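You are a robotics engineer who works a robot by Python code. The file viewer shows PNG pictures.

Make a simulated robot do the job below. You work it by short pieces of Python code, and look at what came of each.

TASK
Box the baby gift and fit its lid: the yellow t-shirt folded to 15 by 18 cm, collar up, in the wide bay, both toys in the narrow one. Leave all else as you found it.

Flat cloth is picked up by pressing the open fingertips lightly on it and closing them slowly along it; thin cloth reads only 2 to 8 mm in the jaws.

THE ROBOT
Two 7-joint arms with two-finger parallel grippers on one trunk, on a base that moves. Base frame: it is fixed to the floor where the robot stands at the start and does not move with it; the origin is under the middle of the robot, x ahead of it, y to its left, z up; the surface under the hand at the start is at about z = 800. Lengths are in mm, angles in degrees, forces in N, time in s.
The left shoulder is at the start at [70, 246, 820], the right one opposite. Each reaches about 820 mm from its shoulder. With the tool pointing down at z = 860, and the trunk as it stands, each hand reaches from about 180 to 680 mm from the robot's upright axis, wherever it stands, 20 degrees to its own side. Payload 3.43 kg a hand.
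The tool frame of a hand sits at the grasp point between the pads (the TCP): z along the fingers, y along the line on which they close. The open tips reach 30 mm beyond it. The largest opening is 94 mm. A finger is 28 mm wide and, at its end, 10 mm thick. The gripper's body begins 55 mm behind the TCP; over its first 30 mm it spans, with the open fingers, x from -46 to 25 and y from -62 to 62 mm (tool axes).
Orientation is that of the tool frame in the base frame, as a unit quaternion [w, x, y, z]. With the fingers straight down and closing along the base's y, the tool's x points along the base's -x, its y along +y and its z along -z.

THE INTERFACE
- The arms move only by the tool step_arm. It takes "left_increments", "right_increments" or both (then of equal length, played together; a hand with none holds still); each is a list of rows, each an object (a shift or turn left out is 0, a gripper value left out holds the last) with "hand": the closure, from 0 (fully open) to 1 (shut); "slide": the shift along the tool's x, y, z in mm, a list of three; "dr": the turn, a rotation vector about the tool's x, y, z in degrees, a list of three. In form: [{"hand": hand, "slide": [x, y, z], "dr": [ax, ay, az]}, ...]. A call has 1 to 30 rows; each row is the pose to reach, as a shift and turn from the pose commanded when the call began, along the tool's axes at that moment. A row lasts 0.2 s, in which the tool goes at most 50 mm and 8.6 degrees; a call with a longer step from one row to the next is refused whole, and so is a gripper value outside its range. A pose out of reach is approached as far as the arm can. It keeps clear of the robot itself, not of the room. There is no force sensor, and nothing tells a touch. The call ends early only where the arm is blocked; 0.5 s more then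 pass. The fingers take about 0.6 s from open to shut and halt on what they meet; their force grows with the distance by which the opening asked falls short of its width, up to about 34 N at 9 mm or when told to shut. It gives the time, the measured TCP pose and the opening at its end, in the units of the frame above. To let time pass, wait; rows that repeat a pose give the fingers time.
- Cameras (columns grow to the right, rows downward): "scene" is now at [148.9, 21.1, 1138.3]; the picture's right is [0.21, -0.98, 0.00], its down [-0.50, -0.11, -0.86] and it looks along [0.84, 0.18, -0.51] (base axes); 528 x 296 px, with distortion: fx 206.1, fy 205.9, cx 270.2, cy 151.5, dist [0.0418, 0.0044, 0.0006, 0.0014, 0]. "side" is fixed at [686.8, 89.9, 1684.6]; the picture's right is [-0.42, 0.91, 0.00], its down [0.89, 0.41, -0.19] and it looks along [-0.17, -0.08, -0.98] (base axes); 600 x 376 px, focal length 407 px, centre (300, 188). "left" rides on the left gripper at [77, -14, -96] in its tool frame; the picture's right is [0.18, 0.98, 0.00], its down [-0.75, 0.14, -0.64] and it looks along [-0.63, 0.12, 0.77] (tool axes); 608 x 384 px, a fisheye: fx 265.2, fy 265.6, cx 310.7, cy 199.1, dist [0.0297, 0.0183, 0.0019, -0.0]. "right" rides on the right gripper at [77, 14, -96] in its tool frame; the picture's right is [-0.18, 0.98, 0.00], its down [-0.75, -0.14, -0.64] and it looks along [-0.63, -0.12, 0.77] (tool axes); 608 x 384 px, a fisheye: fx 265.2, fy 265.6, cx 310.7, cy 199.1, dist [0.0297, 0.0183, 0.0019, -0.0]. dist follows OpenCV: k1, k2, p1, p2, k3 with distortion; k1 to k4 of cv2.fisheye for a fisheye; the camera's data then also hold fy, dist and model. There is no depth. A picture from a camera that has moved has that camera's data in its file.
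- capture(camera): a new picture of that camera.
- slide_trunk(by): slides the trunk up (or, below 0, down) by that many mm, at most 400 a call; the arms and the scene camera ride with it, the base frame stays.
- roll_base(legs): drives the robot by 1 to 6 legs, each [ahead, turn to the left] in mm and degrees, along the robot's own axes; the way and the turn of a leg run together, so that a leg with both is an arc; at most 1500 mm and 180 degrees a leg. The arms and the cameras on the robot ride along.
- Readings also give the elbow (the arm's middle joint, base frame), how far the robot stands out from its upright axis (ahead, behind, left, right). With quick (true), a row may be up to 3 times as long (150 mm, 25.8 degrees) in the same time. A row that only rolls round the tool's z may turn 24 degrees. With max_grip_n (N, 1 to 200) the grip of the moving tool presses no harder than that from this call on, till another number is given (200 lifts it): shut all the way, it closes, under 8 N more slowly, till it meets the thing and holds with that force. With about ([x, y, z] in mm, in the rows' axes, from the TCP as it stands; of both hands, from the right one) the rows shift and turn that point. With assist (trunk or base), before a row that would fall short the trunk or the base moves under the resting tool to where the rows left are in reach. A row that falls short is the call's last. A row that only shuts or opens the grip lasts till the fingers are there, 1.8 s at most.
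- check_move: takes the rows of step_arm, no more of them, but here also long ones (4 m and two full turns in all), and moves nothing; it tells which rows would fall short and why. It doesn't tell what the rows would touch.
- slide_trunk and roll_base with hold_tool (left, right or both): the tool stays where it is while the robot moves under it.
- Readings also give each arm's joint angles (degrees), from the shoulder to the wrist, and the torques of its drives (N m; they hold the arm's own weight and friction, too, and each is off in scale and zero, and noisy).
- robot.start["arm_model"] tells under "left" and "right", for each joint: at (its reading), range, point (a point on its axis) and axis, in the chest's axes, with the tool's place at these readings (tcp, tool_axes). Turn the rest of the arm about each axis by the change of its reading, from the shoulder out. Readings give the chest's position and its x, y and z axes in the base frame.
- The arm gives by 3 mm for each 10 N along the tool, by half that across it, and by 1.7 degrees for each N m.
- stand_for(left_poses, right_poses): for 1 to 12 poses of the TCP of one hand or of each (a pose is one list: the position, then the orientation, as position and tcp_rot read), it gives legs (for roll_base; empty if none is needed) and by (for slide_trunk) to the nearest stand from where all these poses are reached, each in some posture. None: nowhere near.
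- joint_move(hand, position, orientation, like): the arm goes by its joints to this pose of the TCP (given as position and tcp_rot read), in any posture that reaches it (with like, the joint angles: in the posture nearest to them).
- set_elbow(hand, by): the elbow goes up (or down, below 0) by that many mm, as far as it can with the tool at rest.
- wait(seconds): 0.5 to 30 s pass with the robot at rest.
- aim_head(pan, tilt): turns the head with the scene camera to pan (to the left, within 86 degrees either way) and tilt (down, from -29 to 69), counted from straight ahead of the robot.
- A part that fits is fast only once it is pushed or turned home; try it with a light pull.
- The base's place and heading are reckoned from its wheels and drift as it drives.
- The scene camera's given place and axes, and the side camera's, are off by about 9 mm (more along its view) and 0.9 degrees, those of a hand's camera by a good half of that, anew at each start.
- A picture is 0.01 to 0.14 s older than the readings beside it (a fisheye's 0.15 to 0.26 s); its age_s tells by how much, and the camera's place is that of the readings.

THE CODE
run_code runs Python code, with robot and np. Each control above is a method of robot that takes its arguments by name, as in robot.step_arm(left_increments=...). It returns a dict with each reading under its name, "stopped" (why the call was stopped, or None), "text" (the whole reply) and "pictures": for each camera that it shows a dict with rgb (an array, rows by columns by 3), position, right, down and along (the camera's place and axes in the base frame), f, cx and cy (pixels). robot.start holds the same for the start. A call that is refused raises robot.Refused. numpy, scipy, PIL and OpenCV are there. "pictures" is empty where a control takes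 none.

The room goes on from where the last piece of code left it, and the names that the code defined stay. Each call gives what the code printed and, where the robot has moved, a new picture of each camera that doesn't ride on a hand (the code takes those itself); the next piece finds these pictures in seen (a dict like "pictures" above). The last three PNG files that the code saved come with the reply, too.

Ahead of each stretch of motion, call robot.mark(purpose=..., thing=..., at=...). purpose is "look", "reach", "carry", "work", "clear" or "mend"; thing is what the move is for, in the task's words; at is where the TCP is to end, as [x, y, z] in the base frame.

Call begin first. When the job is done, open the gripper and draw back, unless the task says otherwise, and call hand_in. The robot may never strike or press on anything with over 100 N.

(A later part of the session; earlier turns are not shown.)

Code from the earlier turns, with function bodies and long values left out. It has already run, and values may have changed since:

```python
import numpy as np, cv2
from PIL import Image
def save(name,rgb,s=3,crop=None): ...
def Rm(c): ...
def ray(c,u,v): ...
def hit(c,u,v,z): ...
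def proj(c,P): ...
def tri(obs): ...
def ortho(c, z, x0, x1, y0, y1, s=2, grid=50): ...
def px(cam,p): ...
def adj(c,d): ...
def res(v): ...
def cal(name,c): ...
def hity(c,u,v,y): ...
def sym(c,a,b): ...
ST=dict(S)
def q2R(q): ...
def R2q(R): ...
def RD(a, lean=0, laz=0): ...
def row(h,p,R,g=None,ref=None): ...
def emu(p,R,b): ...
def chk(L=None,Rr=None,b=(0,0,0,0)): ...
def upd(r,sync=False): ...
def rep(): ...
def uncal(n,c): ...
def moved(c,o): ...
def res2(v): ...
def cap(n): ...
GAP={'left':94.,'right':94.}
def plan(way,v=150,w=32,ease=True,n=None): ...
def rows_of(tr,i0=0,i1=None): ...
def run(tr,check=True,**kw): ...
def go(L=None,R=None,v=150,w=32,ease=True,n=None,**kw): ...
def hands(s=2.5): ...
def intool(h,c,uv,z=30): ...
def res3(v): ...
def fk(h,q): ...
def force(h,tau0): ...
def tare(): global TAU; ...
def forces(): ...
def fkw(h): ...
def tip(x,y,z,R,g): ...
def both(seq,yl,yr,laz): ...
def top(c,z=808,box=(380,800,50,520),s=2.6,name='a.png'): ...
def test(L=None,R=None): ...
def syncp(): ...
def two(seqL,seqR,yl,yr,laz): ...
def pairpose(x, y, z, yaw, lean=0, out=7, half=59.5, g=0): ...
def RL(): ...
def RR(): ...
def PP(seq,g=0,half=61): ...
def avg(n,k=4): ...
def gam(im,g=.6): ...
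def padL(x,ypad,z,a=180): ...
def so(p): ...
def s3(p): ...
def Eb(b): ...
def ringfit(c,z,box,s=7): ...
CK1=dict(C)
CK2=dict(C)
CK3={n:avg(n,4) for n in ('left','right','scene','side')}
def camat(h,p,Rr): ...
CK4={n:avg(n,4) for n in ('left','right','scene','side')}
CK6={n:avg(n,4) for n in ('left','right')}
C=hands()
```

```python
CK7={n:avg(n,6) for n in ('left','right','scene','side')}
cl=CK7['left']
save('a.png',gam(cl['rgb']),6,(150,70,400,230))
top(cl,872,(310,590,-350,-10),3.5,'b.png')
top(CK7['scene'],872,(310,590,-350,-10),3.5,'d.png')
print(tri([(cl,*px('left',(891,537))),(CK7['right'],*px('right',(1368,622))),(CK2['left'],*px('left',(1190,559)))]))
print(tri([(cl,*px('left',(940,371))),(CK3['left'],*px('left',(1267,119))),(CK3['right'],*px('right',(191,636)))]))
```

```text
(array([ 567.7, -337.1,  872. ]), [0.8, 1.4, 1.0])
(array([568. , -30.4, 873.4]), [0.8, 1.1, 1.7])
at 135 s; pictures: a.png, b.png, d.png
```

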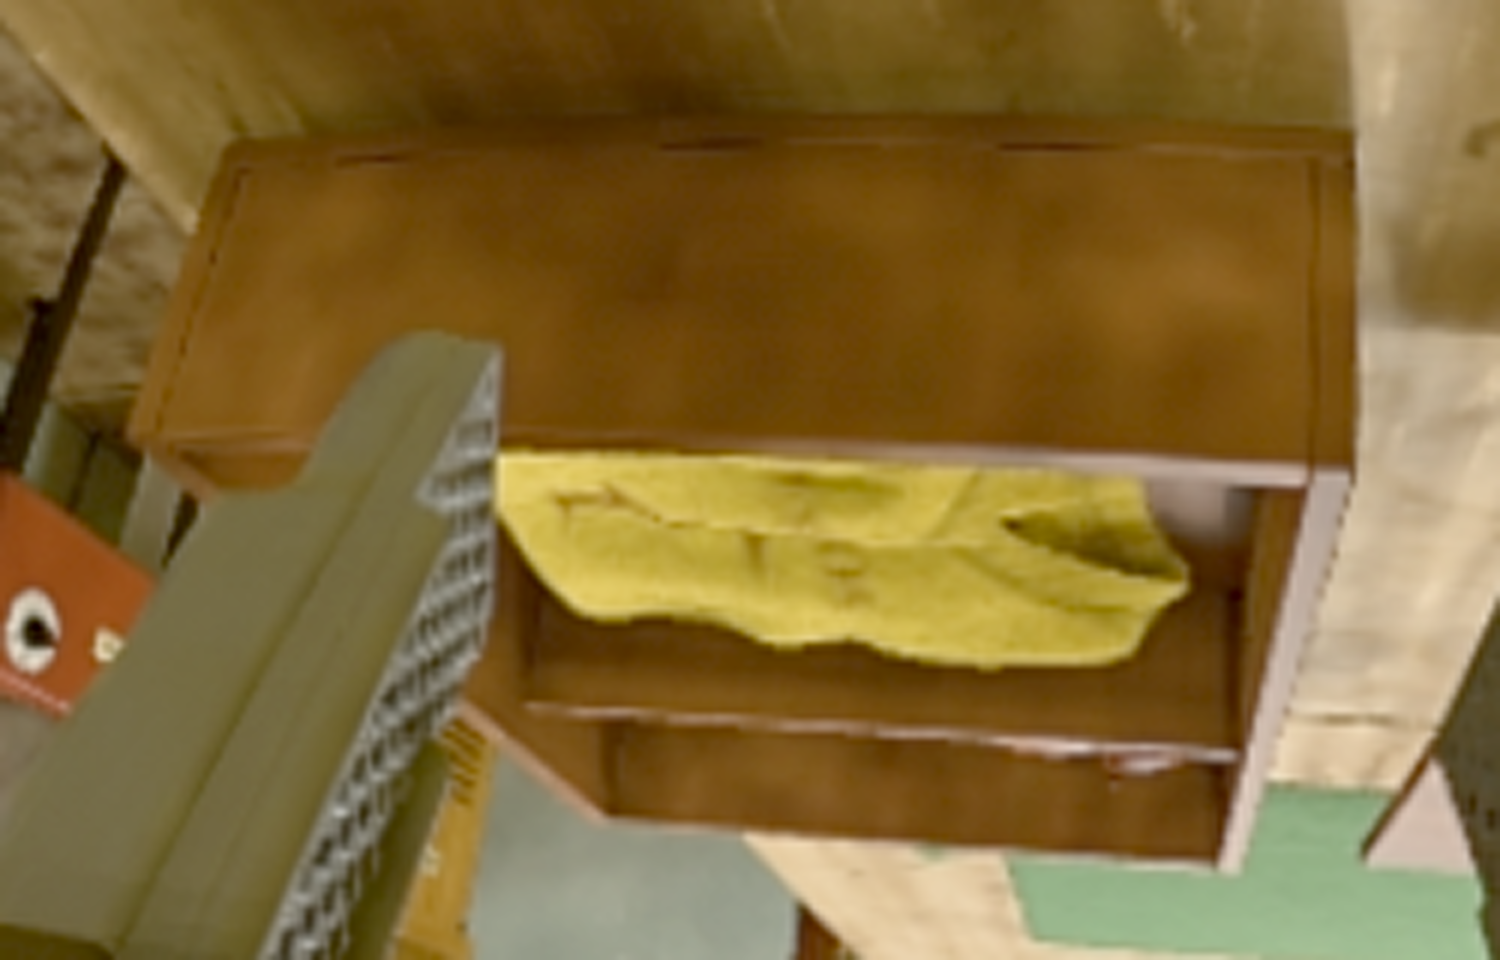

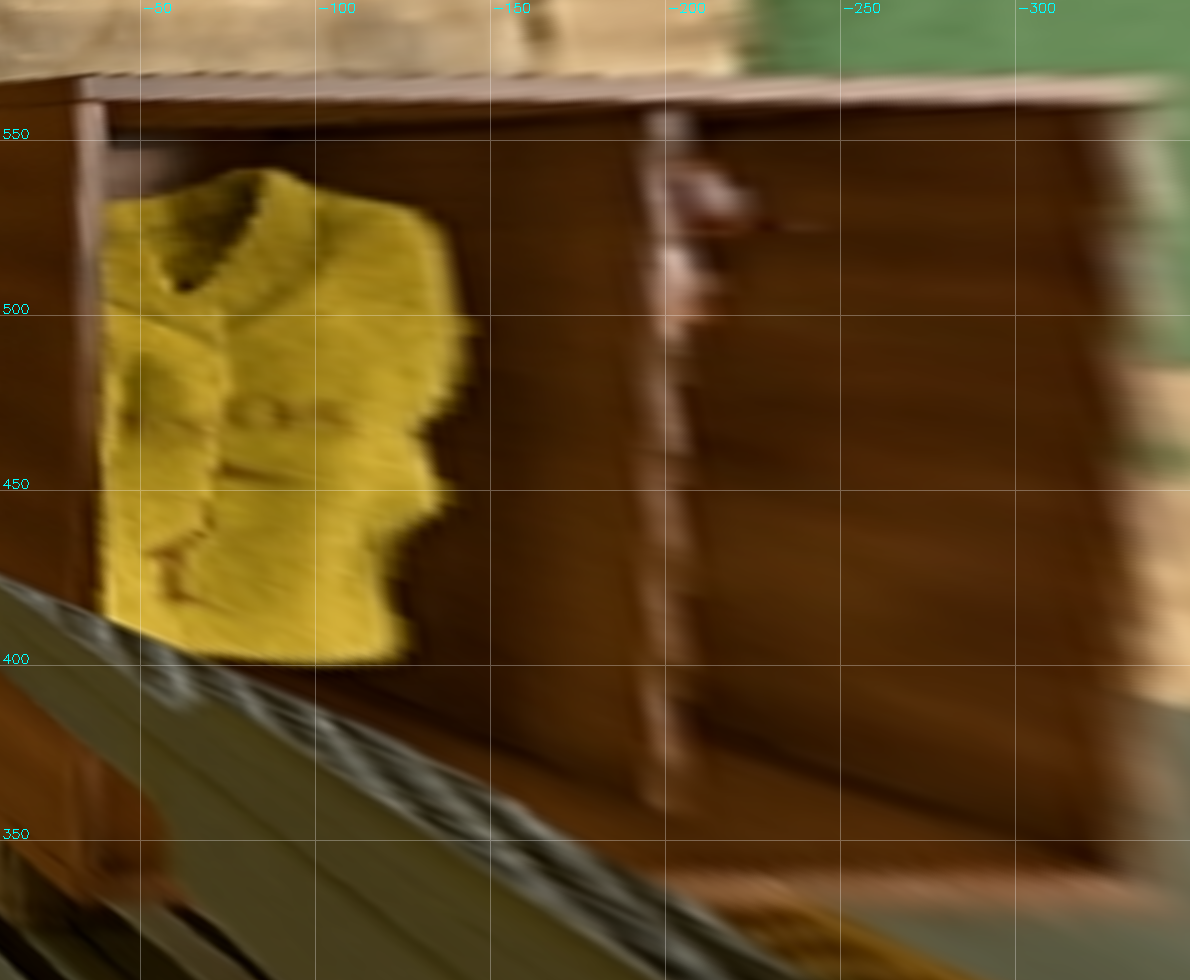

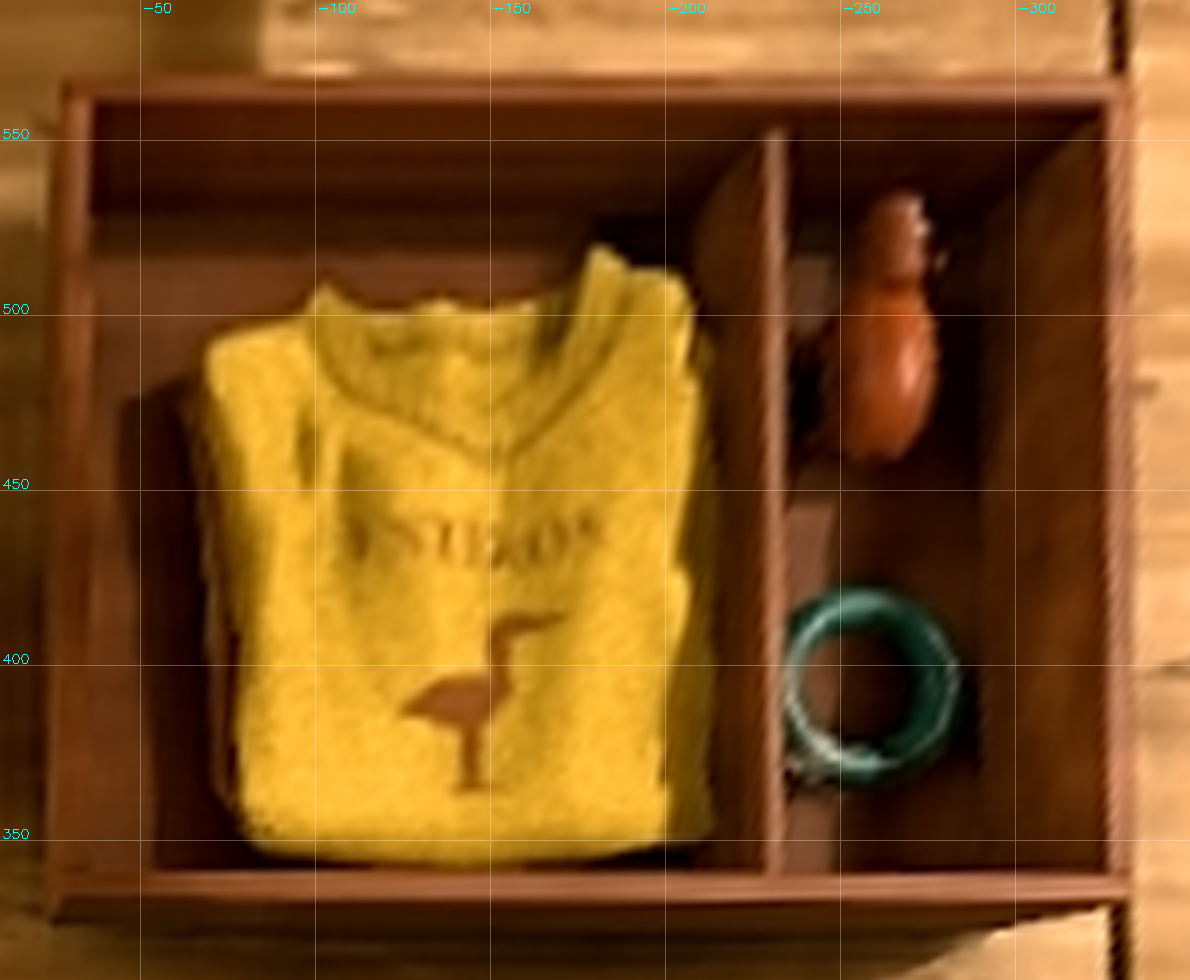

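```python
go(R=[tip(680,-105,910,RD(338),0),tip(560,-158,909,RD(300),0),tip(470,-181,905,RD(275),0),tip(450,-183,893,RD(270),0)],v=130,w=30)
forces()
C=hands()
```

```text
t 138.5 stopped None base [136.5, 11.9, -7.7] chest [133.8, 9.1, 1140.9]
left [526.9  90.4 962.5] err [ 2.4 -1.2 -0.1] [ 0.1 -0.1  0.4] gap 92.7 
   q [81.9, 71.0, 94.6, 129.6, -49.7, -73.8, -23.9] tau [10.62, 0.45, 7.7, 0.45, 0.26, 0.42, 0.04]
right [ 452.2 -186.5  924.9] err [ 2.2 -3.5  1.9] [0.1 0.1 0. ] gap 27.0 
   q [101.6, 56.4, 73.7, 136.9, -60.8, -97.1, 11.5] tau [9.56, 0.17, 8.2, 0.28, 0.02, -0.03, 0.05]
F {'left': (array([ 0.4, -0.3,  0. ]), 0.2), 'right': (array([-1. , -0.2,  6.8]), 6.0)}
at 138 s; pictures: scene, side, l.png, r.png
```

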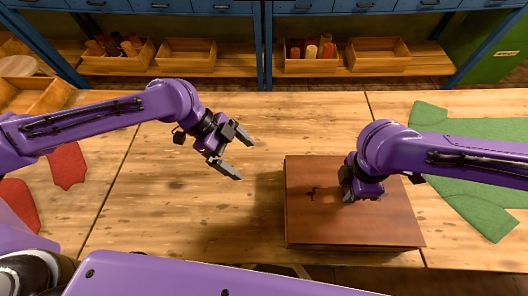

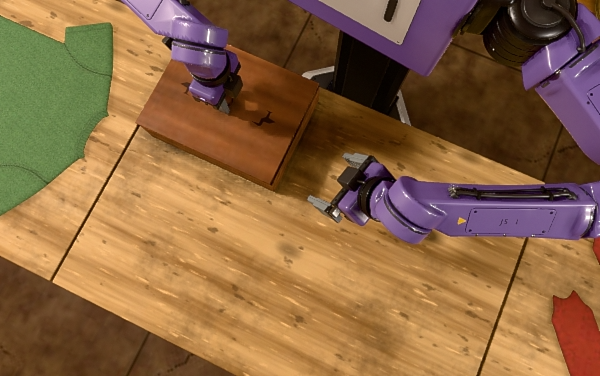

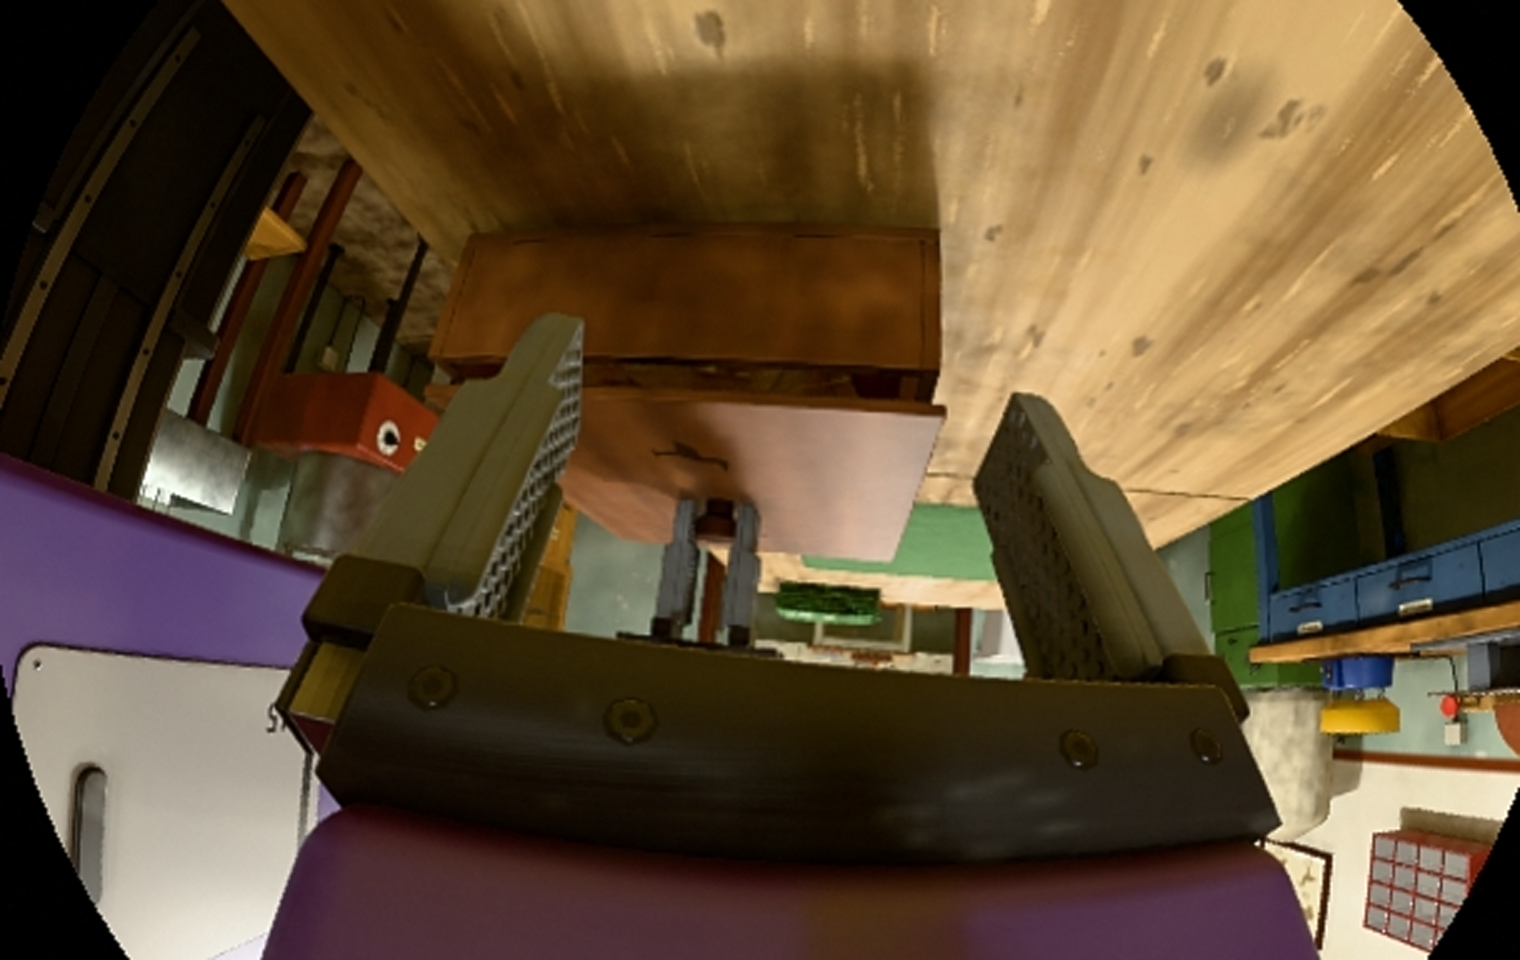

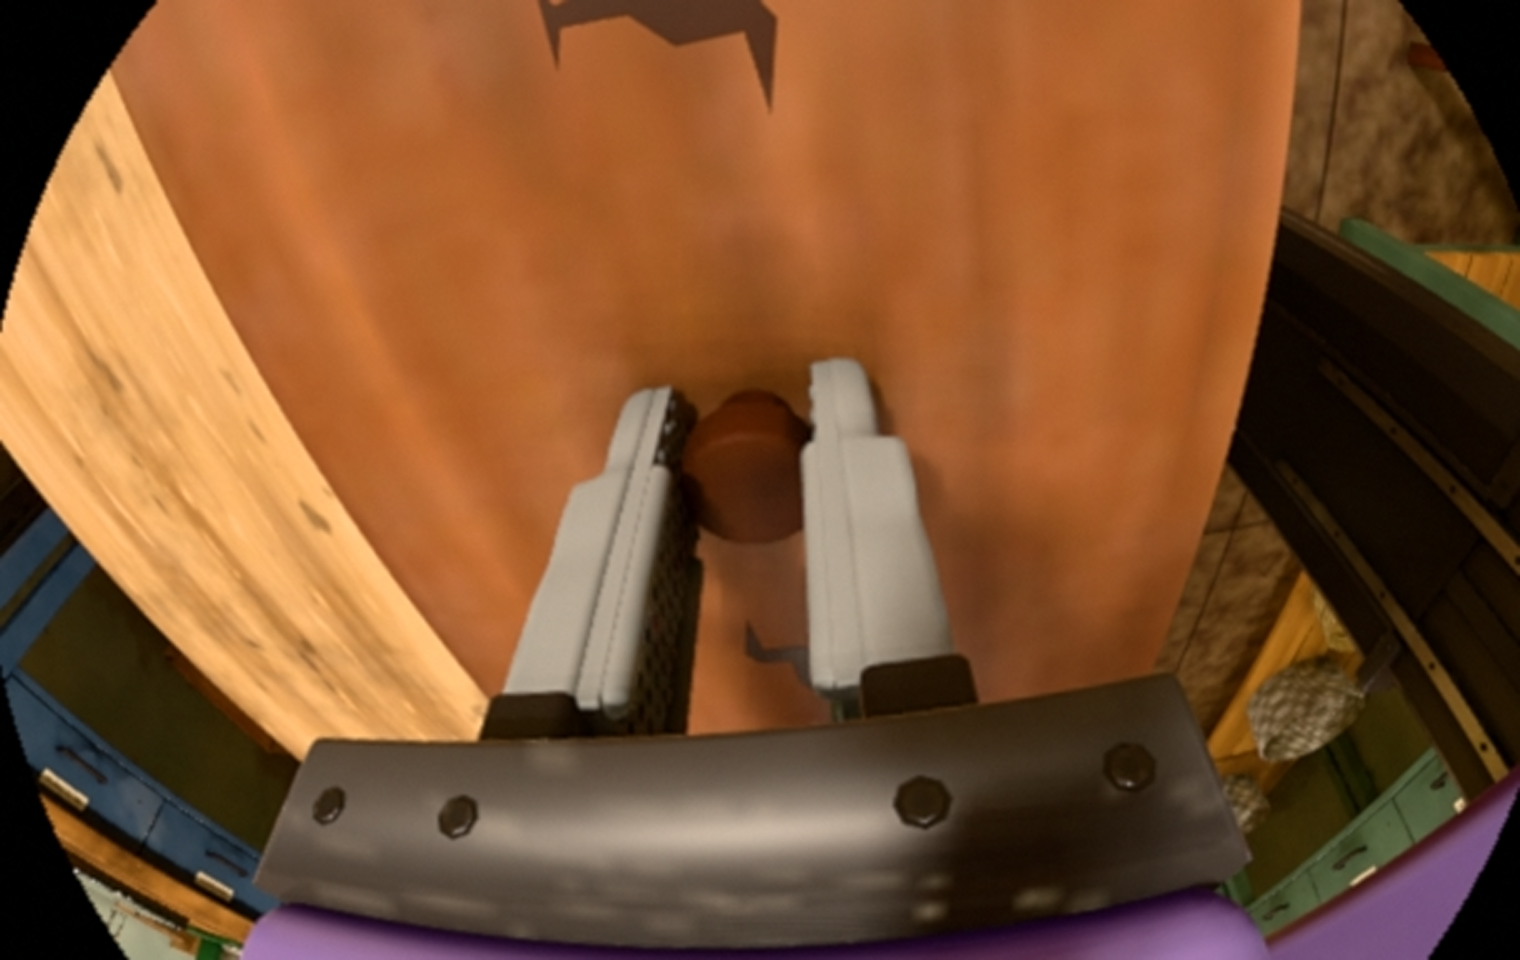

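```python
CK8={n:avg(n,6) for n in ('left','right','scene','side')}
zl=ST['right_position'][2]-32.4
def pair(n,za,zb,A,B,box=(310,590,-355,-10),s=2.6):
    a=ortho(A[n],za,*box,s,grid=1000); b=ortho(B[n],zb,*box,s,grid=1000)
    x0,x1,y0,y1=box
    out=[]
    for im in(a,b):
        im=np.ascontiguousarray(gam(im)).astype(np.uint8)
        f=lambda x,y:(int(round((y1-y)*s)),int(round((x1-x)*s)))
        for x in(333.7,567.7):
            for y in np.arange(-337,-31,20): cv2.line(im,f(x,y),f(x,y+8),(0,255,255),1)
        for y in(-30.7,-336.7):
            for x in np.arange(333.7,567,20): cv2.line(im,f(x,y),f(x+8,y),(0,255,255),1)
        out.append(im)
    return np.hstack(out)
import cv2
Image.fromarray(pair('scene',872,zl,CK7,CK8)).save('a.png')
Image.fromarray(pair('left',872,zl,CK7,CK8)).save('b.png')
Image.fromarray(pair('side',872,zl,CK4 if False else CK1,CK8)).save('d.png')
```

```text
at 138 s; pictures: a.png, b.png, d.png
```

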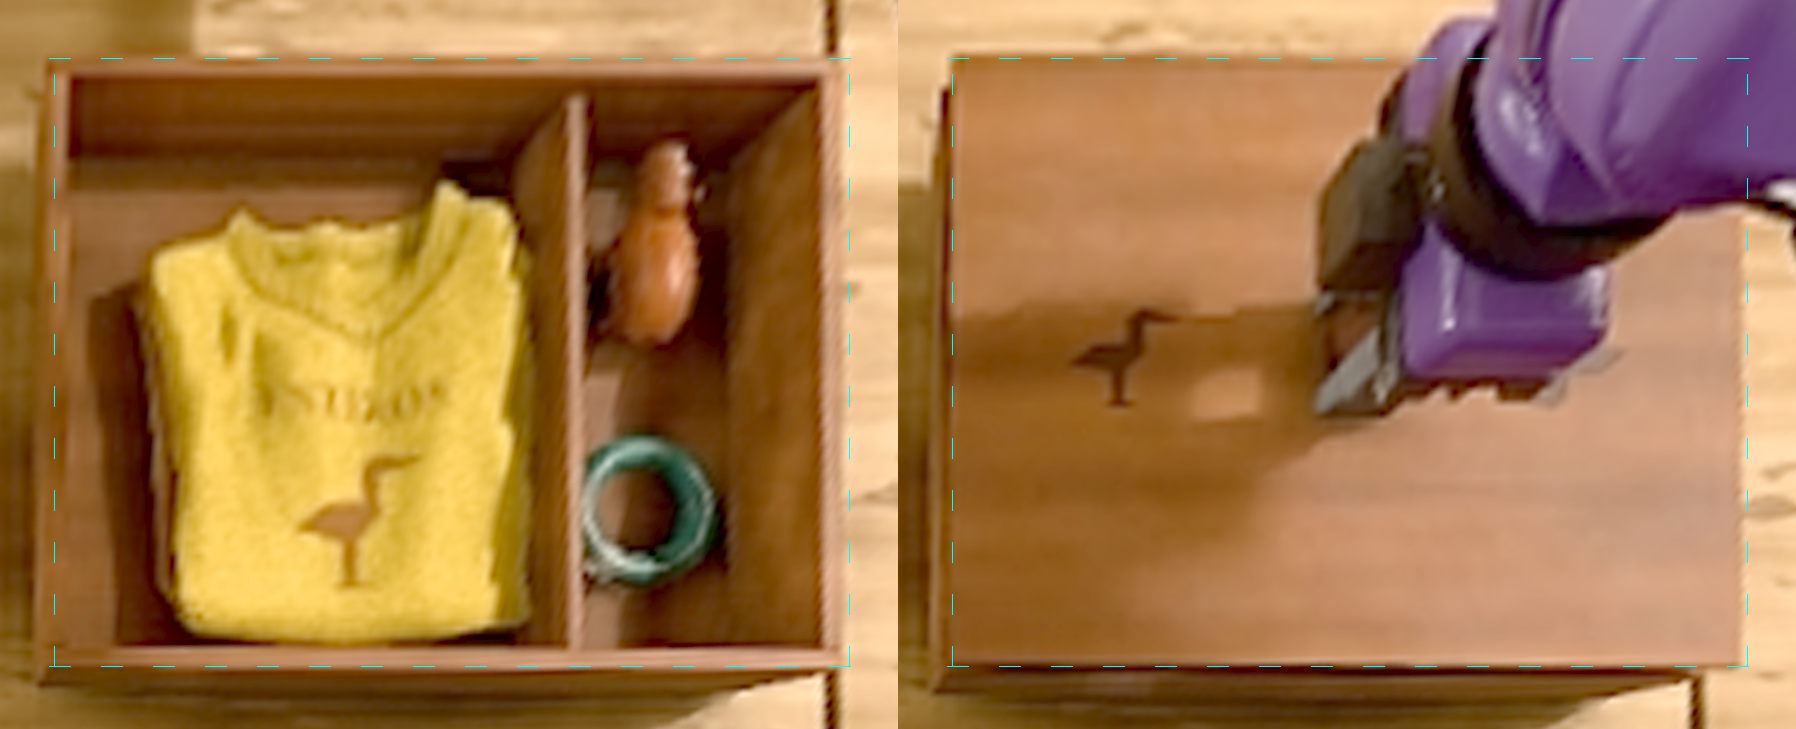

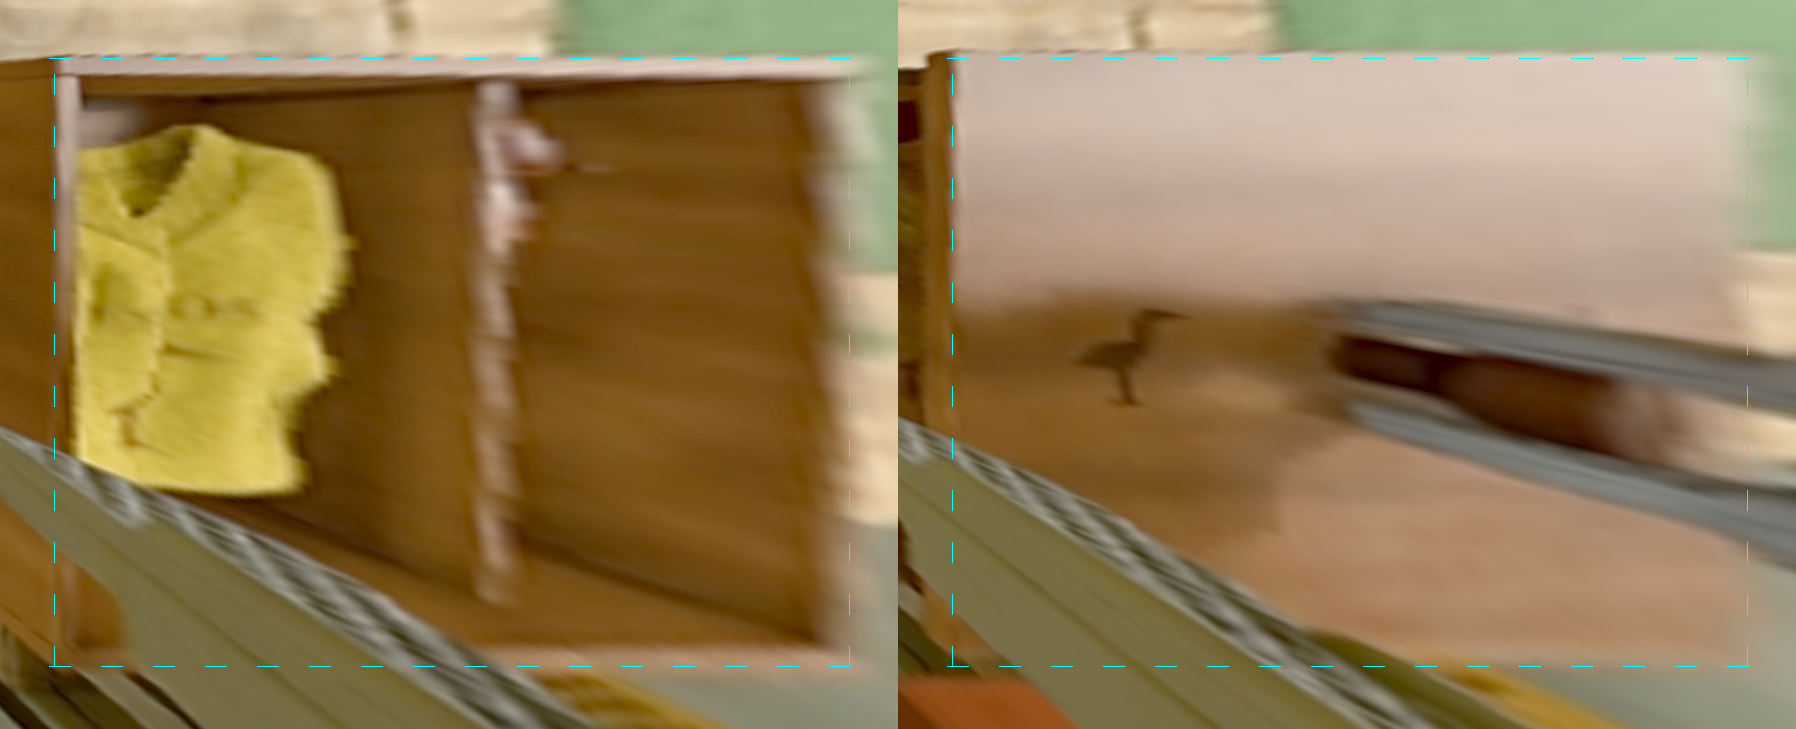

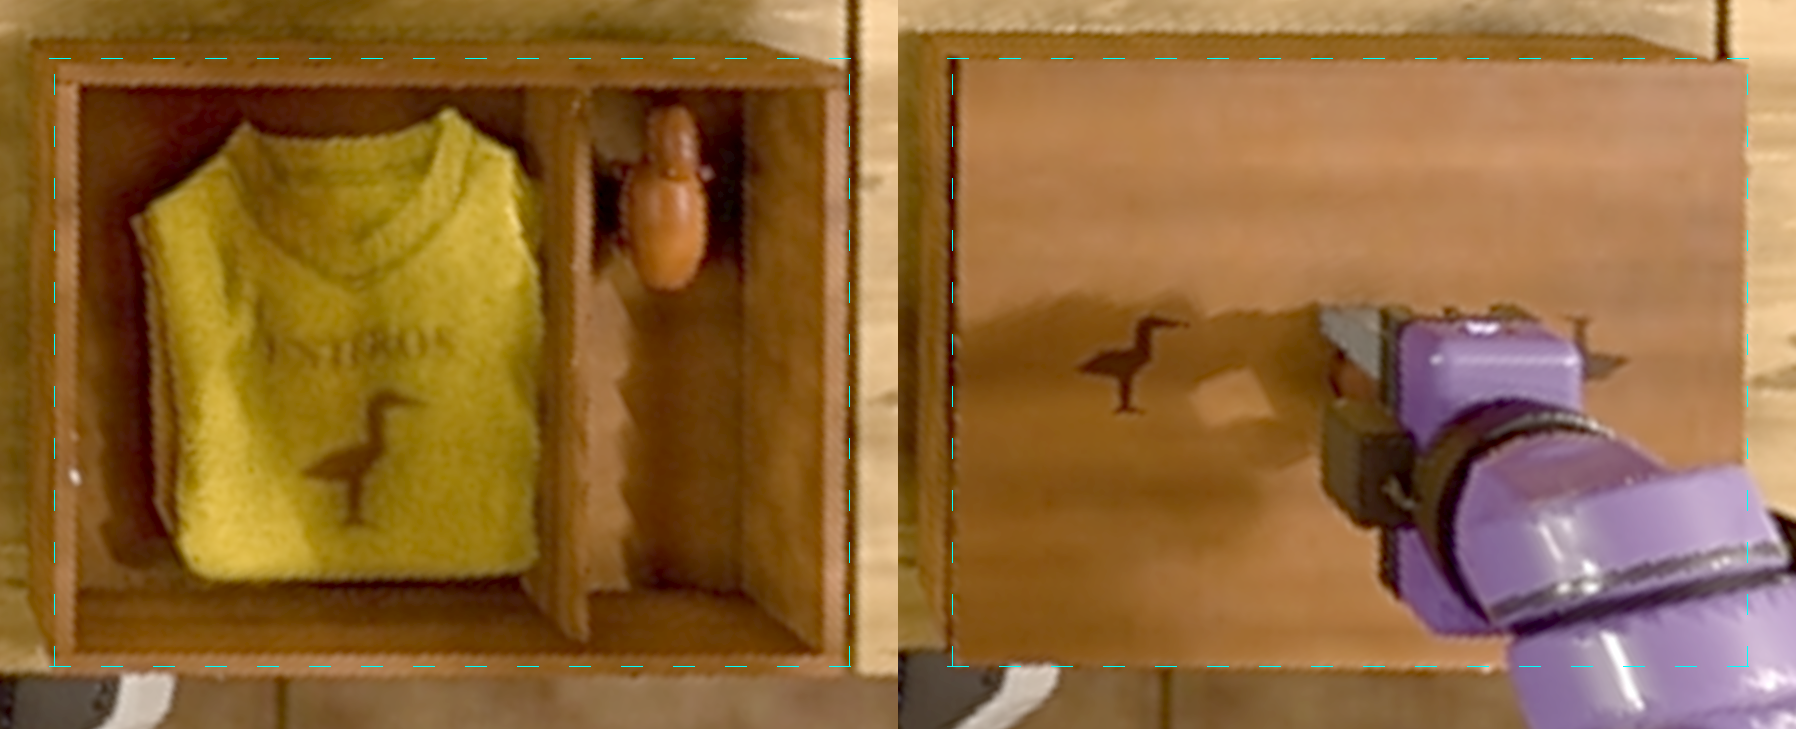

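```python
go(R=[tip(448.3,-181.7,885.5,RD(270),0)],n=2,ease=False)
tare()
CK9={n:avg(n,6) for n in ('left','right','scene','side')}
zl=ST['right_position'][2]-32.4
Image.fromarray(pair('scene',872,zl,CK7,CK9)).save('a.png')
Image.fromarray(pair('left',872,zl,CK7,CK9)).save('b.png')
Image.fromarray(pair('side',872,zl,CK1,CK9)).save('d.png')
```

```text
t 139.2 stopped None base [136.5, 11.9, -7.7] chest [133.9, 9.1, 1140.9]
left [527.   90.4 962.4] err [ 2.5 -1.2 -0.2] [ 0.1 -0.1  0.4] gap 92.7 
   q [81.9, 71.0, 94.6, 129.6, -49.7, -73.8, -23.9] tau [10.73, 0.71, 7.86, 0.77, 0.27, 0.47, 0.01]
right [ 449.1 -184.7  916.7] err [ 0.8 -3.   1.2] [-0.1  0.1  0. ] gap 27.0 
   q [100.7, 56.0, 73.0, 137.2, -62.7, -96.2, 12.0] tau [9.34, -0.63, 8.24, 0.63, -0.03, 0.03, 0.03]
at 139 s; pictures: scene, side, a.png, b.png, d.png
```

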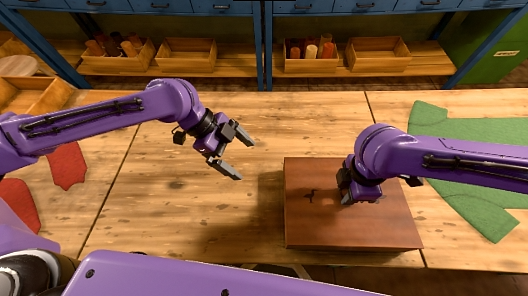

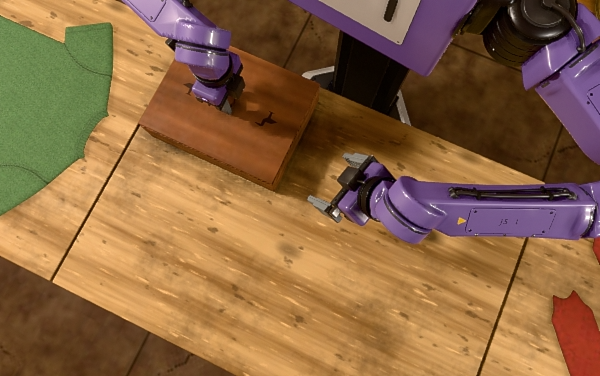

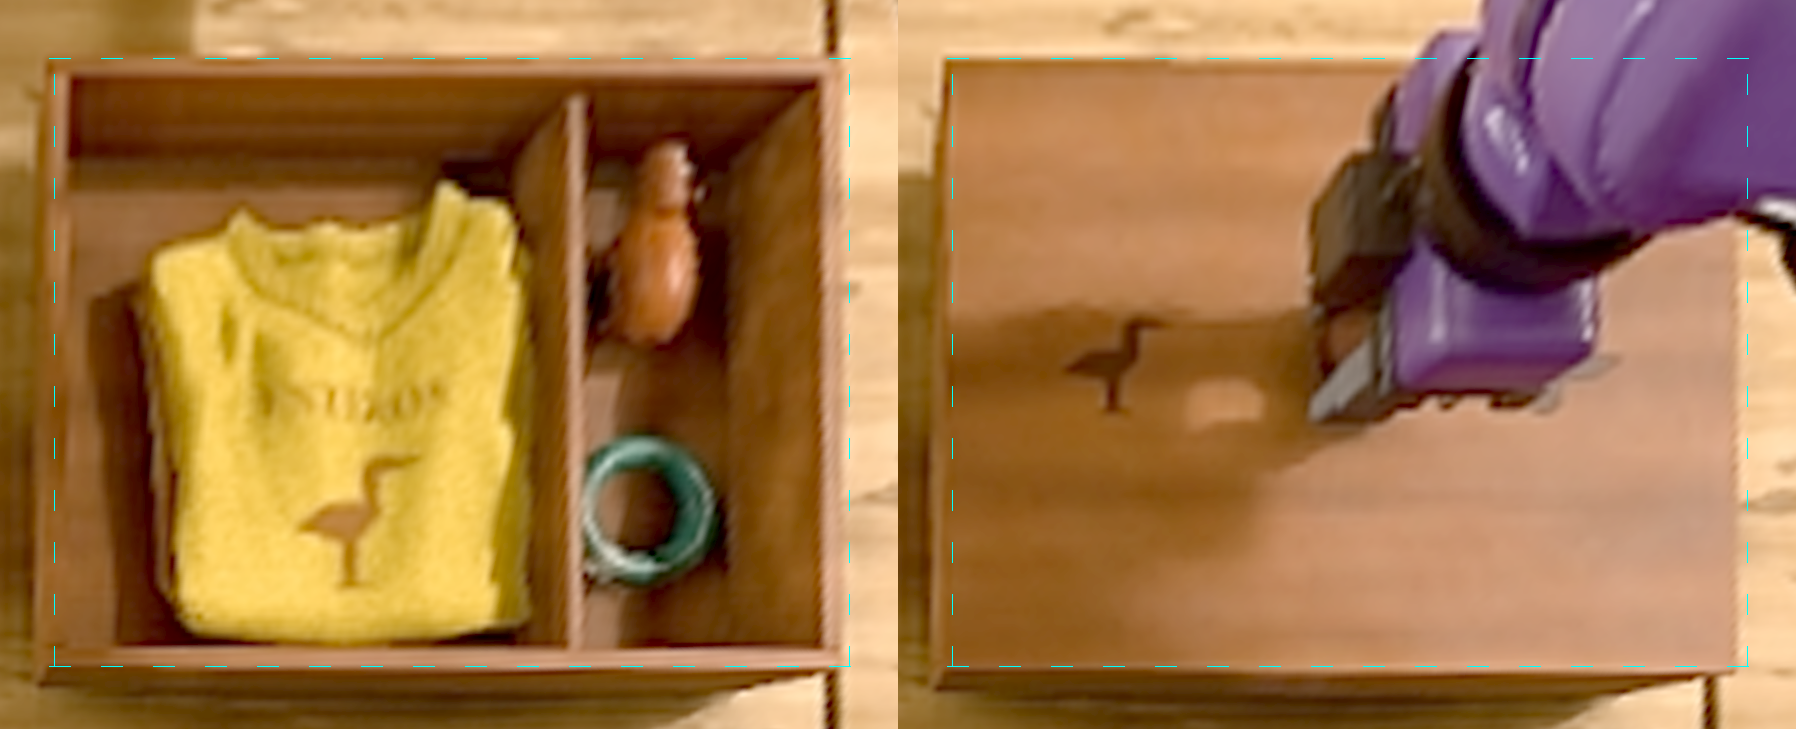

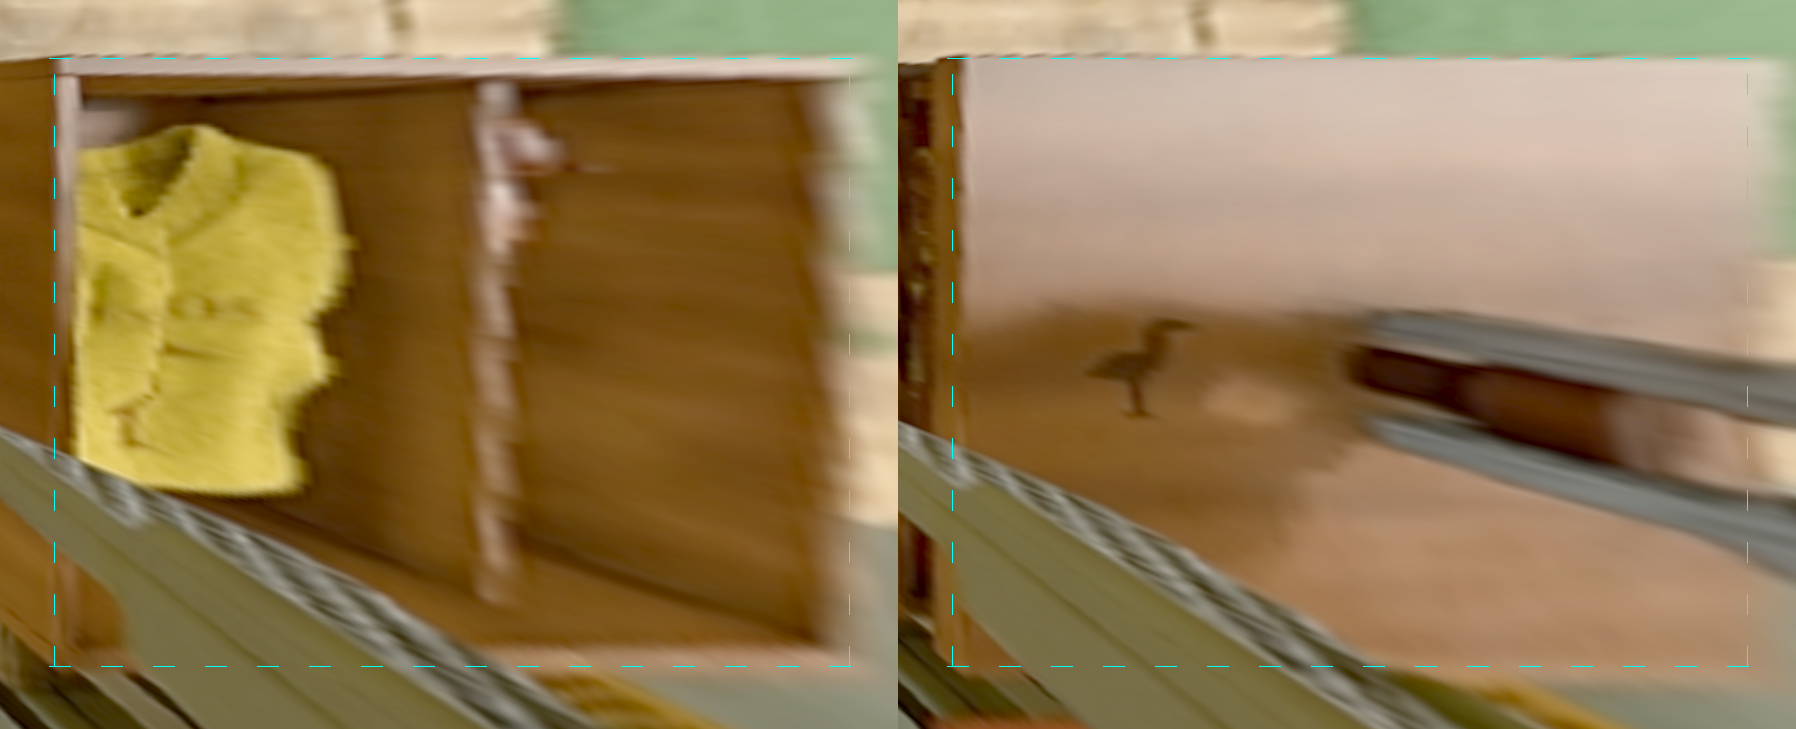

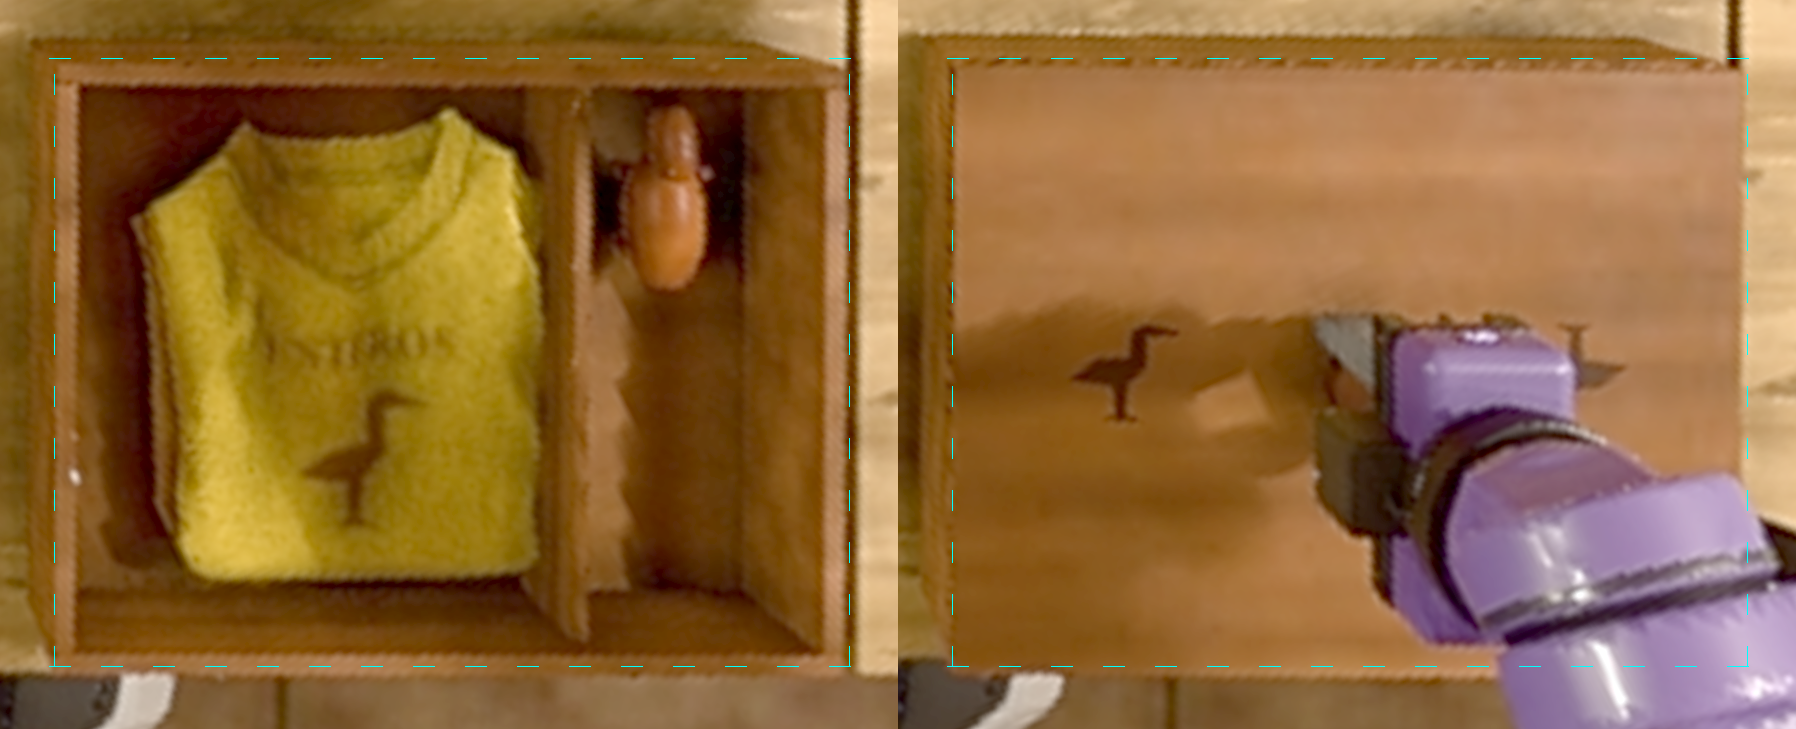

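```python
robot.mark(purpose='work',thing='lid',at=[450,-185,908])
go(R=[tip(449.3,-182.2,883,RD(270),0),tip(449.3,-182.2,876.5,RD(270),0)],n=4,ease=False)
forces()
CK10={n:avg(n,6) for n in ('left','right','scene','side')}
save('a.png',gam(CK10['left']['rgb']),6,(150,70,400,230))
save('r.png',CK10['right']['rgb'],2.5)
```

```text
t 140.4 stopped None base [136.5, 11.9, -7.7] chest [134.6, 10.4, 1139.8]
left [526.4  90.7 962.6] err [ 1.9 -0.9  0. ] [ 0.1 -0.1  0.4] gap 92.7 
   q [81.9, 71.0, 94.6, 129.6, -49.8, -73.7, -23.9] tau [9.86, 0.68, 7.7, 0.5, 0.18, 0.49, 0.01]
right [ 449.  -183.   911.3] err [-0.3 -0.8  4.8] [-0.1  0.1  0. ] gap 27.0 
   q [100.1, 55.9, 72.4, 136.9, -64.0, -95.4, 11.6] tau [6.49, -0.64, 3.88, 1.5, 0.24, 0.4, 0.12]
F {'left': (array([-0.5,  1. ,  1.7]), 1.0), 'right': (array([ 1.3, -1.4, 12.4]), 13.2)}
at 140 s; pictures: scene, side, a.png, r.png
```

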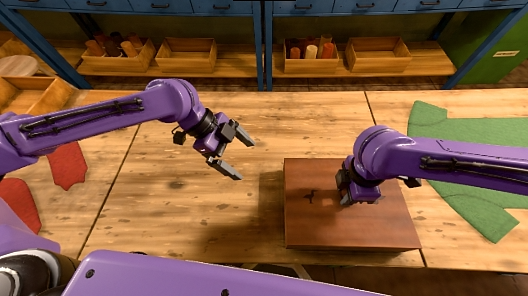

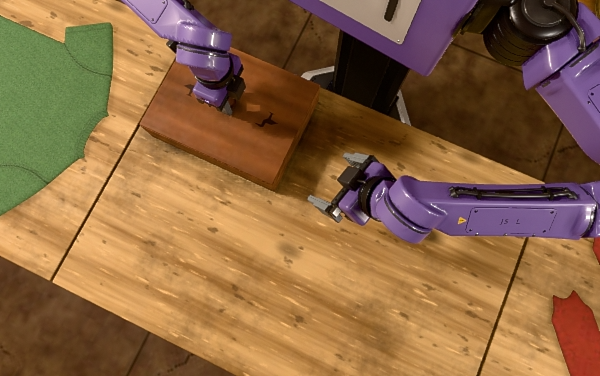

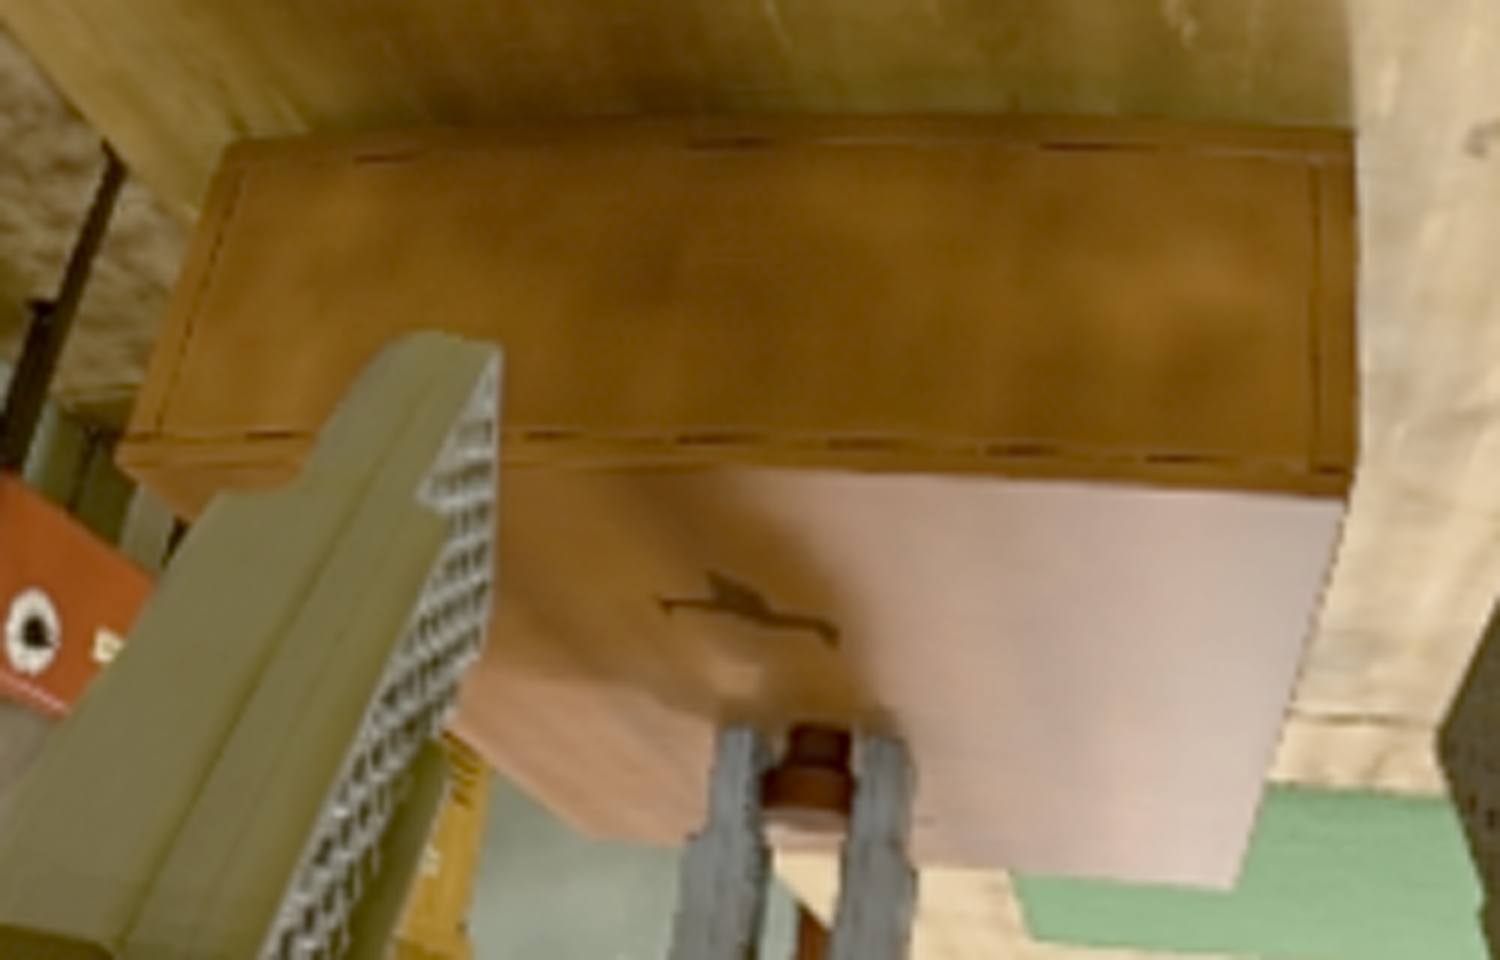

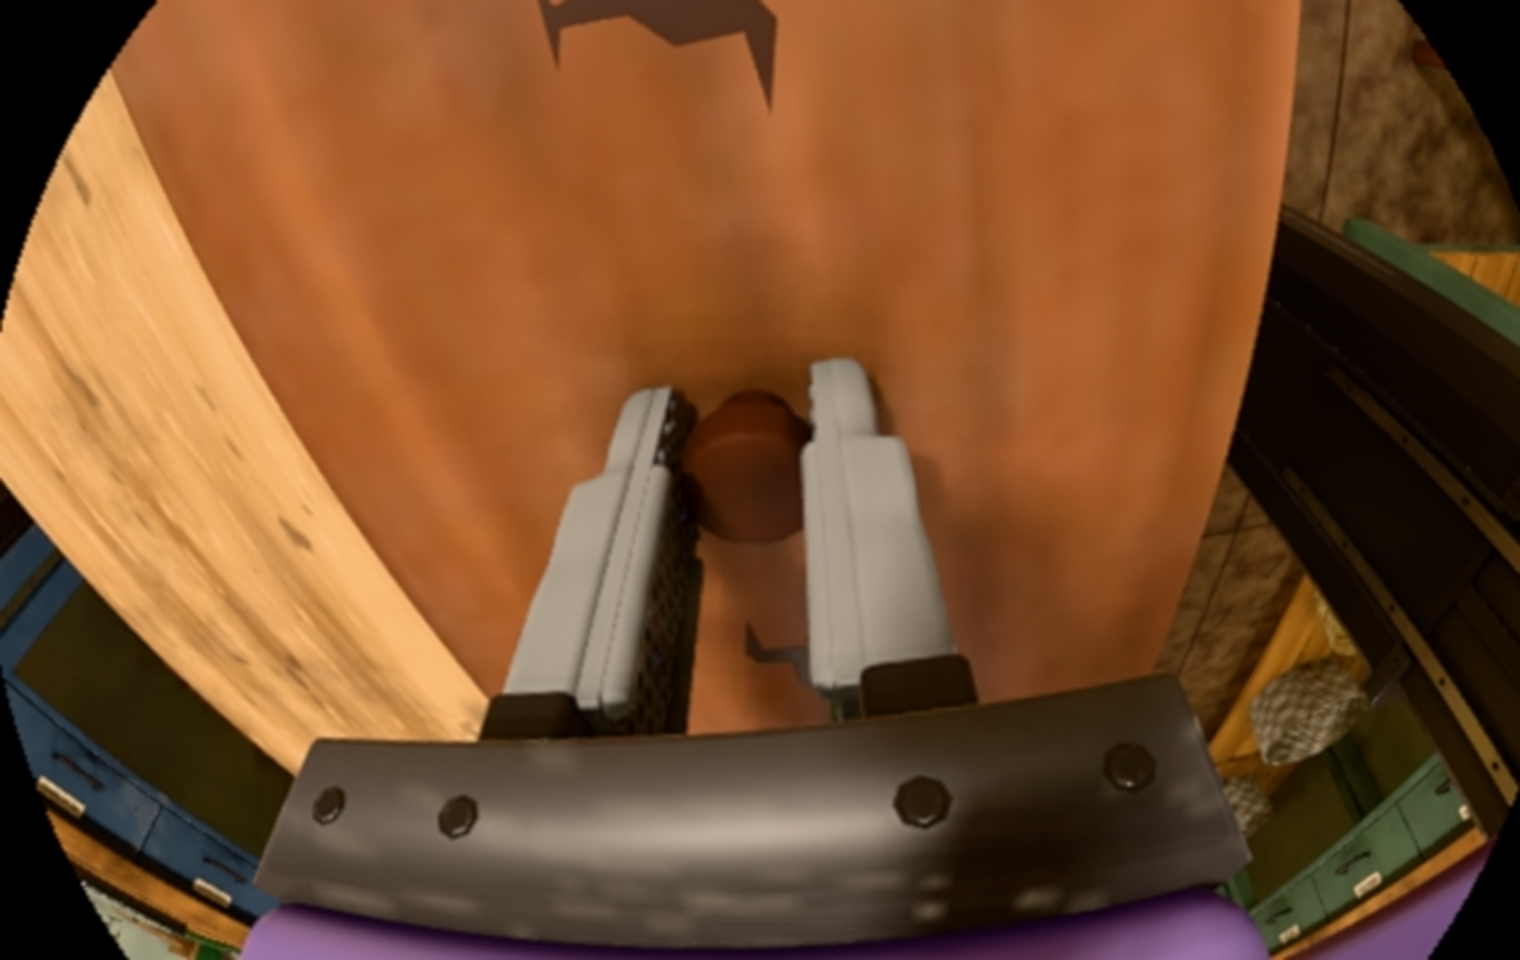

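```python
go(R=[tip(449.3,-182.2,868,RD(270),0)],n=3,ease=False)
forces()
CK11={n:avg(n,6) for n in ('left','right','scene','side')}
save('a.png',gam(CK11['left']['rgb']),6,(150,70,400,230))
save('r.png',CK11['right']['rgb'],2.5)
```

```text
t 141.5 stopped None base [136.5, 11.9, -7.7] chest [132.8, 10.4, 1140.0]
left [525.8  91.7 961.3] err [ 1.3  0.1 -1.3] [-0.1 -0.2  0.5] gap 92.7 
   q [81.8, 71.0, 94.6, 129.6, -49.8, -73.7, -23.9] tau [10.98, 0.92, 8.09, 0.53, 0.34, 0.37, 0.05]
right [ 448.6 -184.2  908.4] err [-0.7 -2.  10.4] [ 0.1 -0.6  0. ] gap 27.1 
   q [99.8, 56.1, 72.1, 137.1, -65.2, -94.8, 11.5] tau [2.28, -1.4, -0.88, -0.1, 0.12, 0.42, -0.05]
F {'left': (array([ 0.3, -1.3, -1.1]), -0.2), 'right': (array([-0.3, -1.9, 30.4]), 29.9)}
at 142 s; pictures: scene, side, a.png, r.png
```

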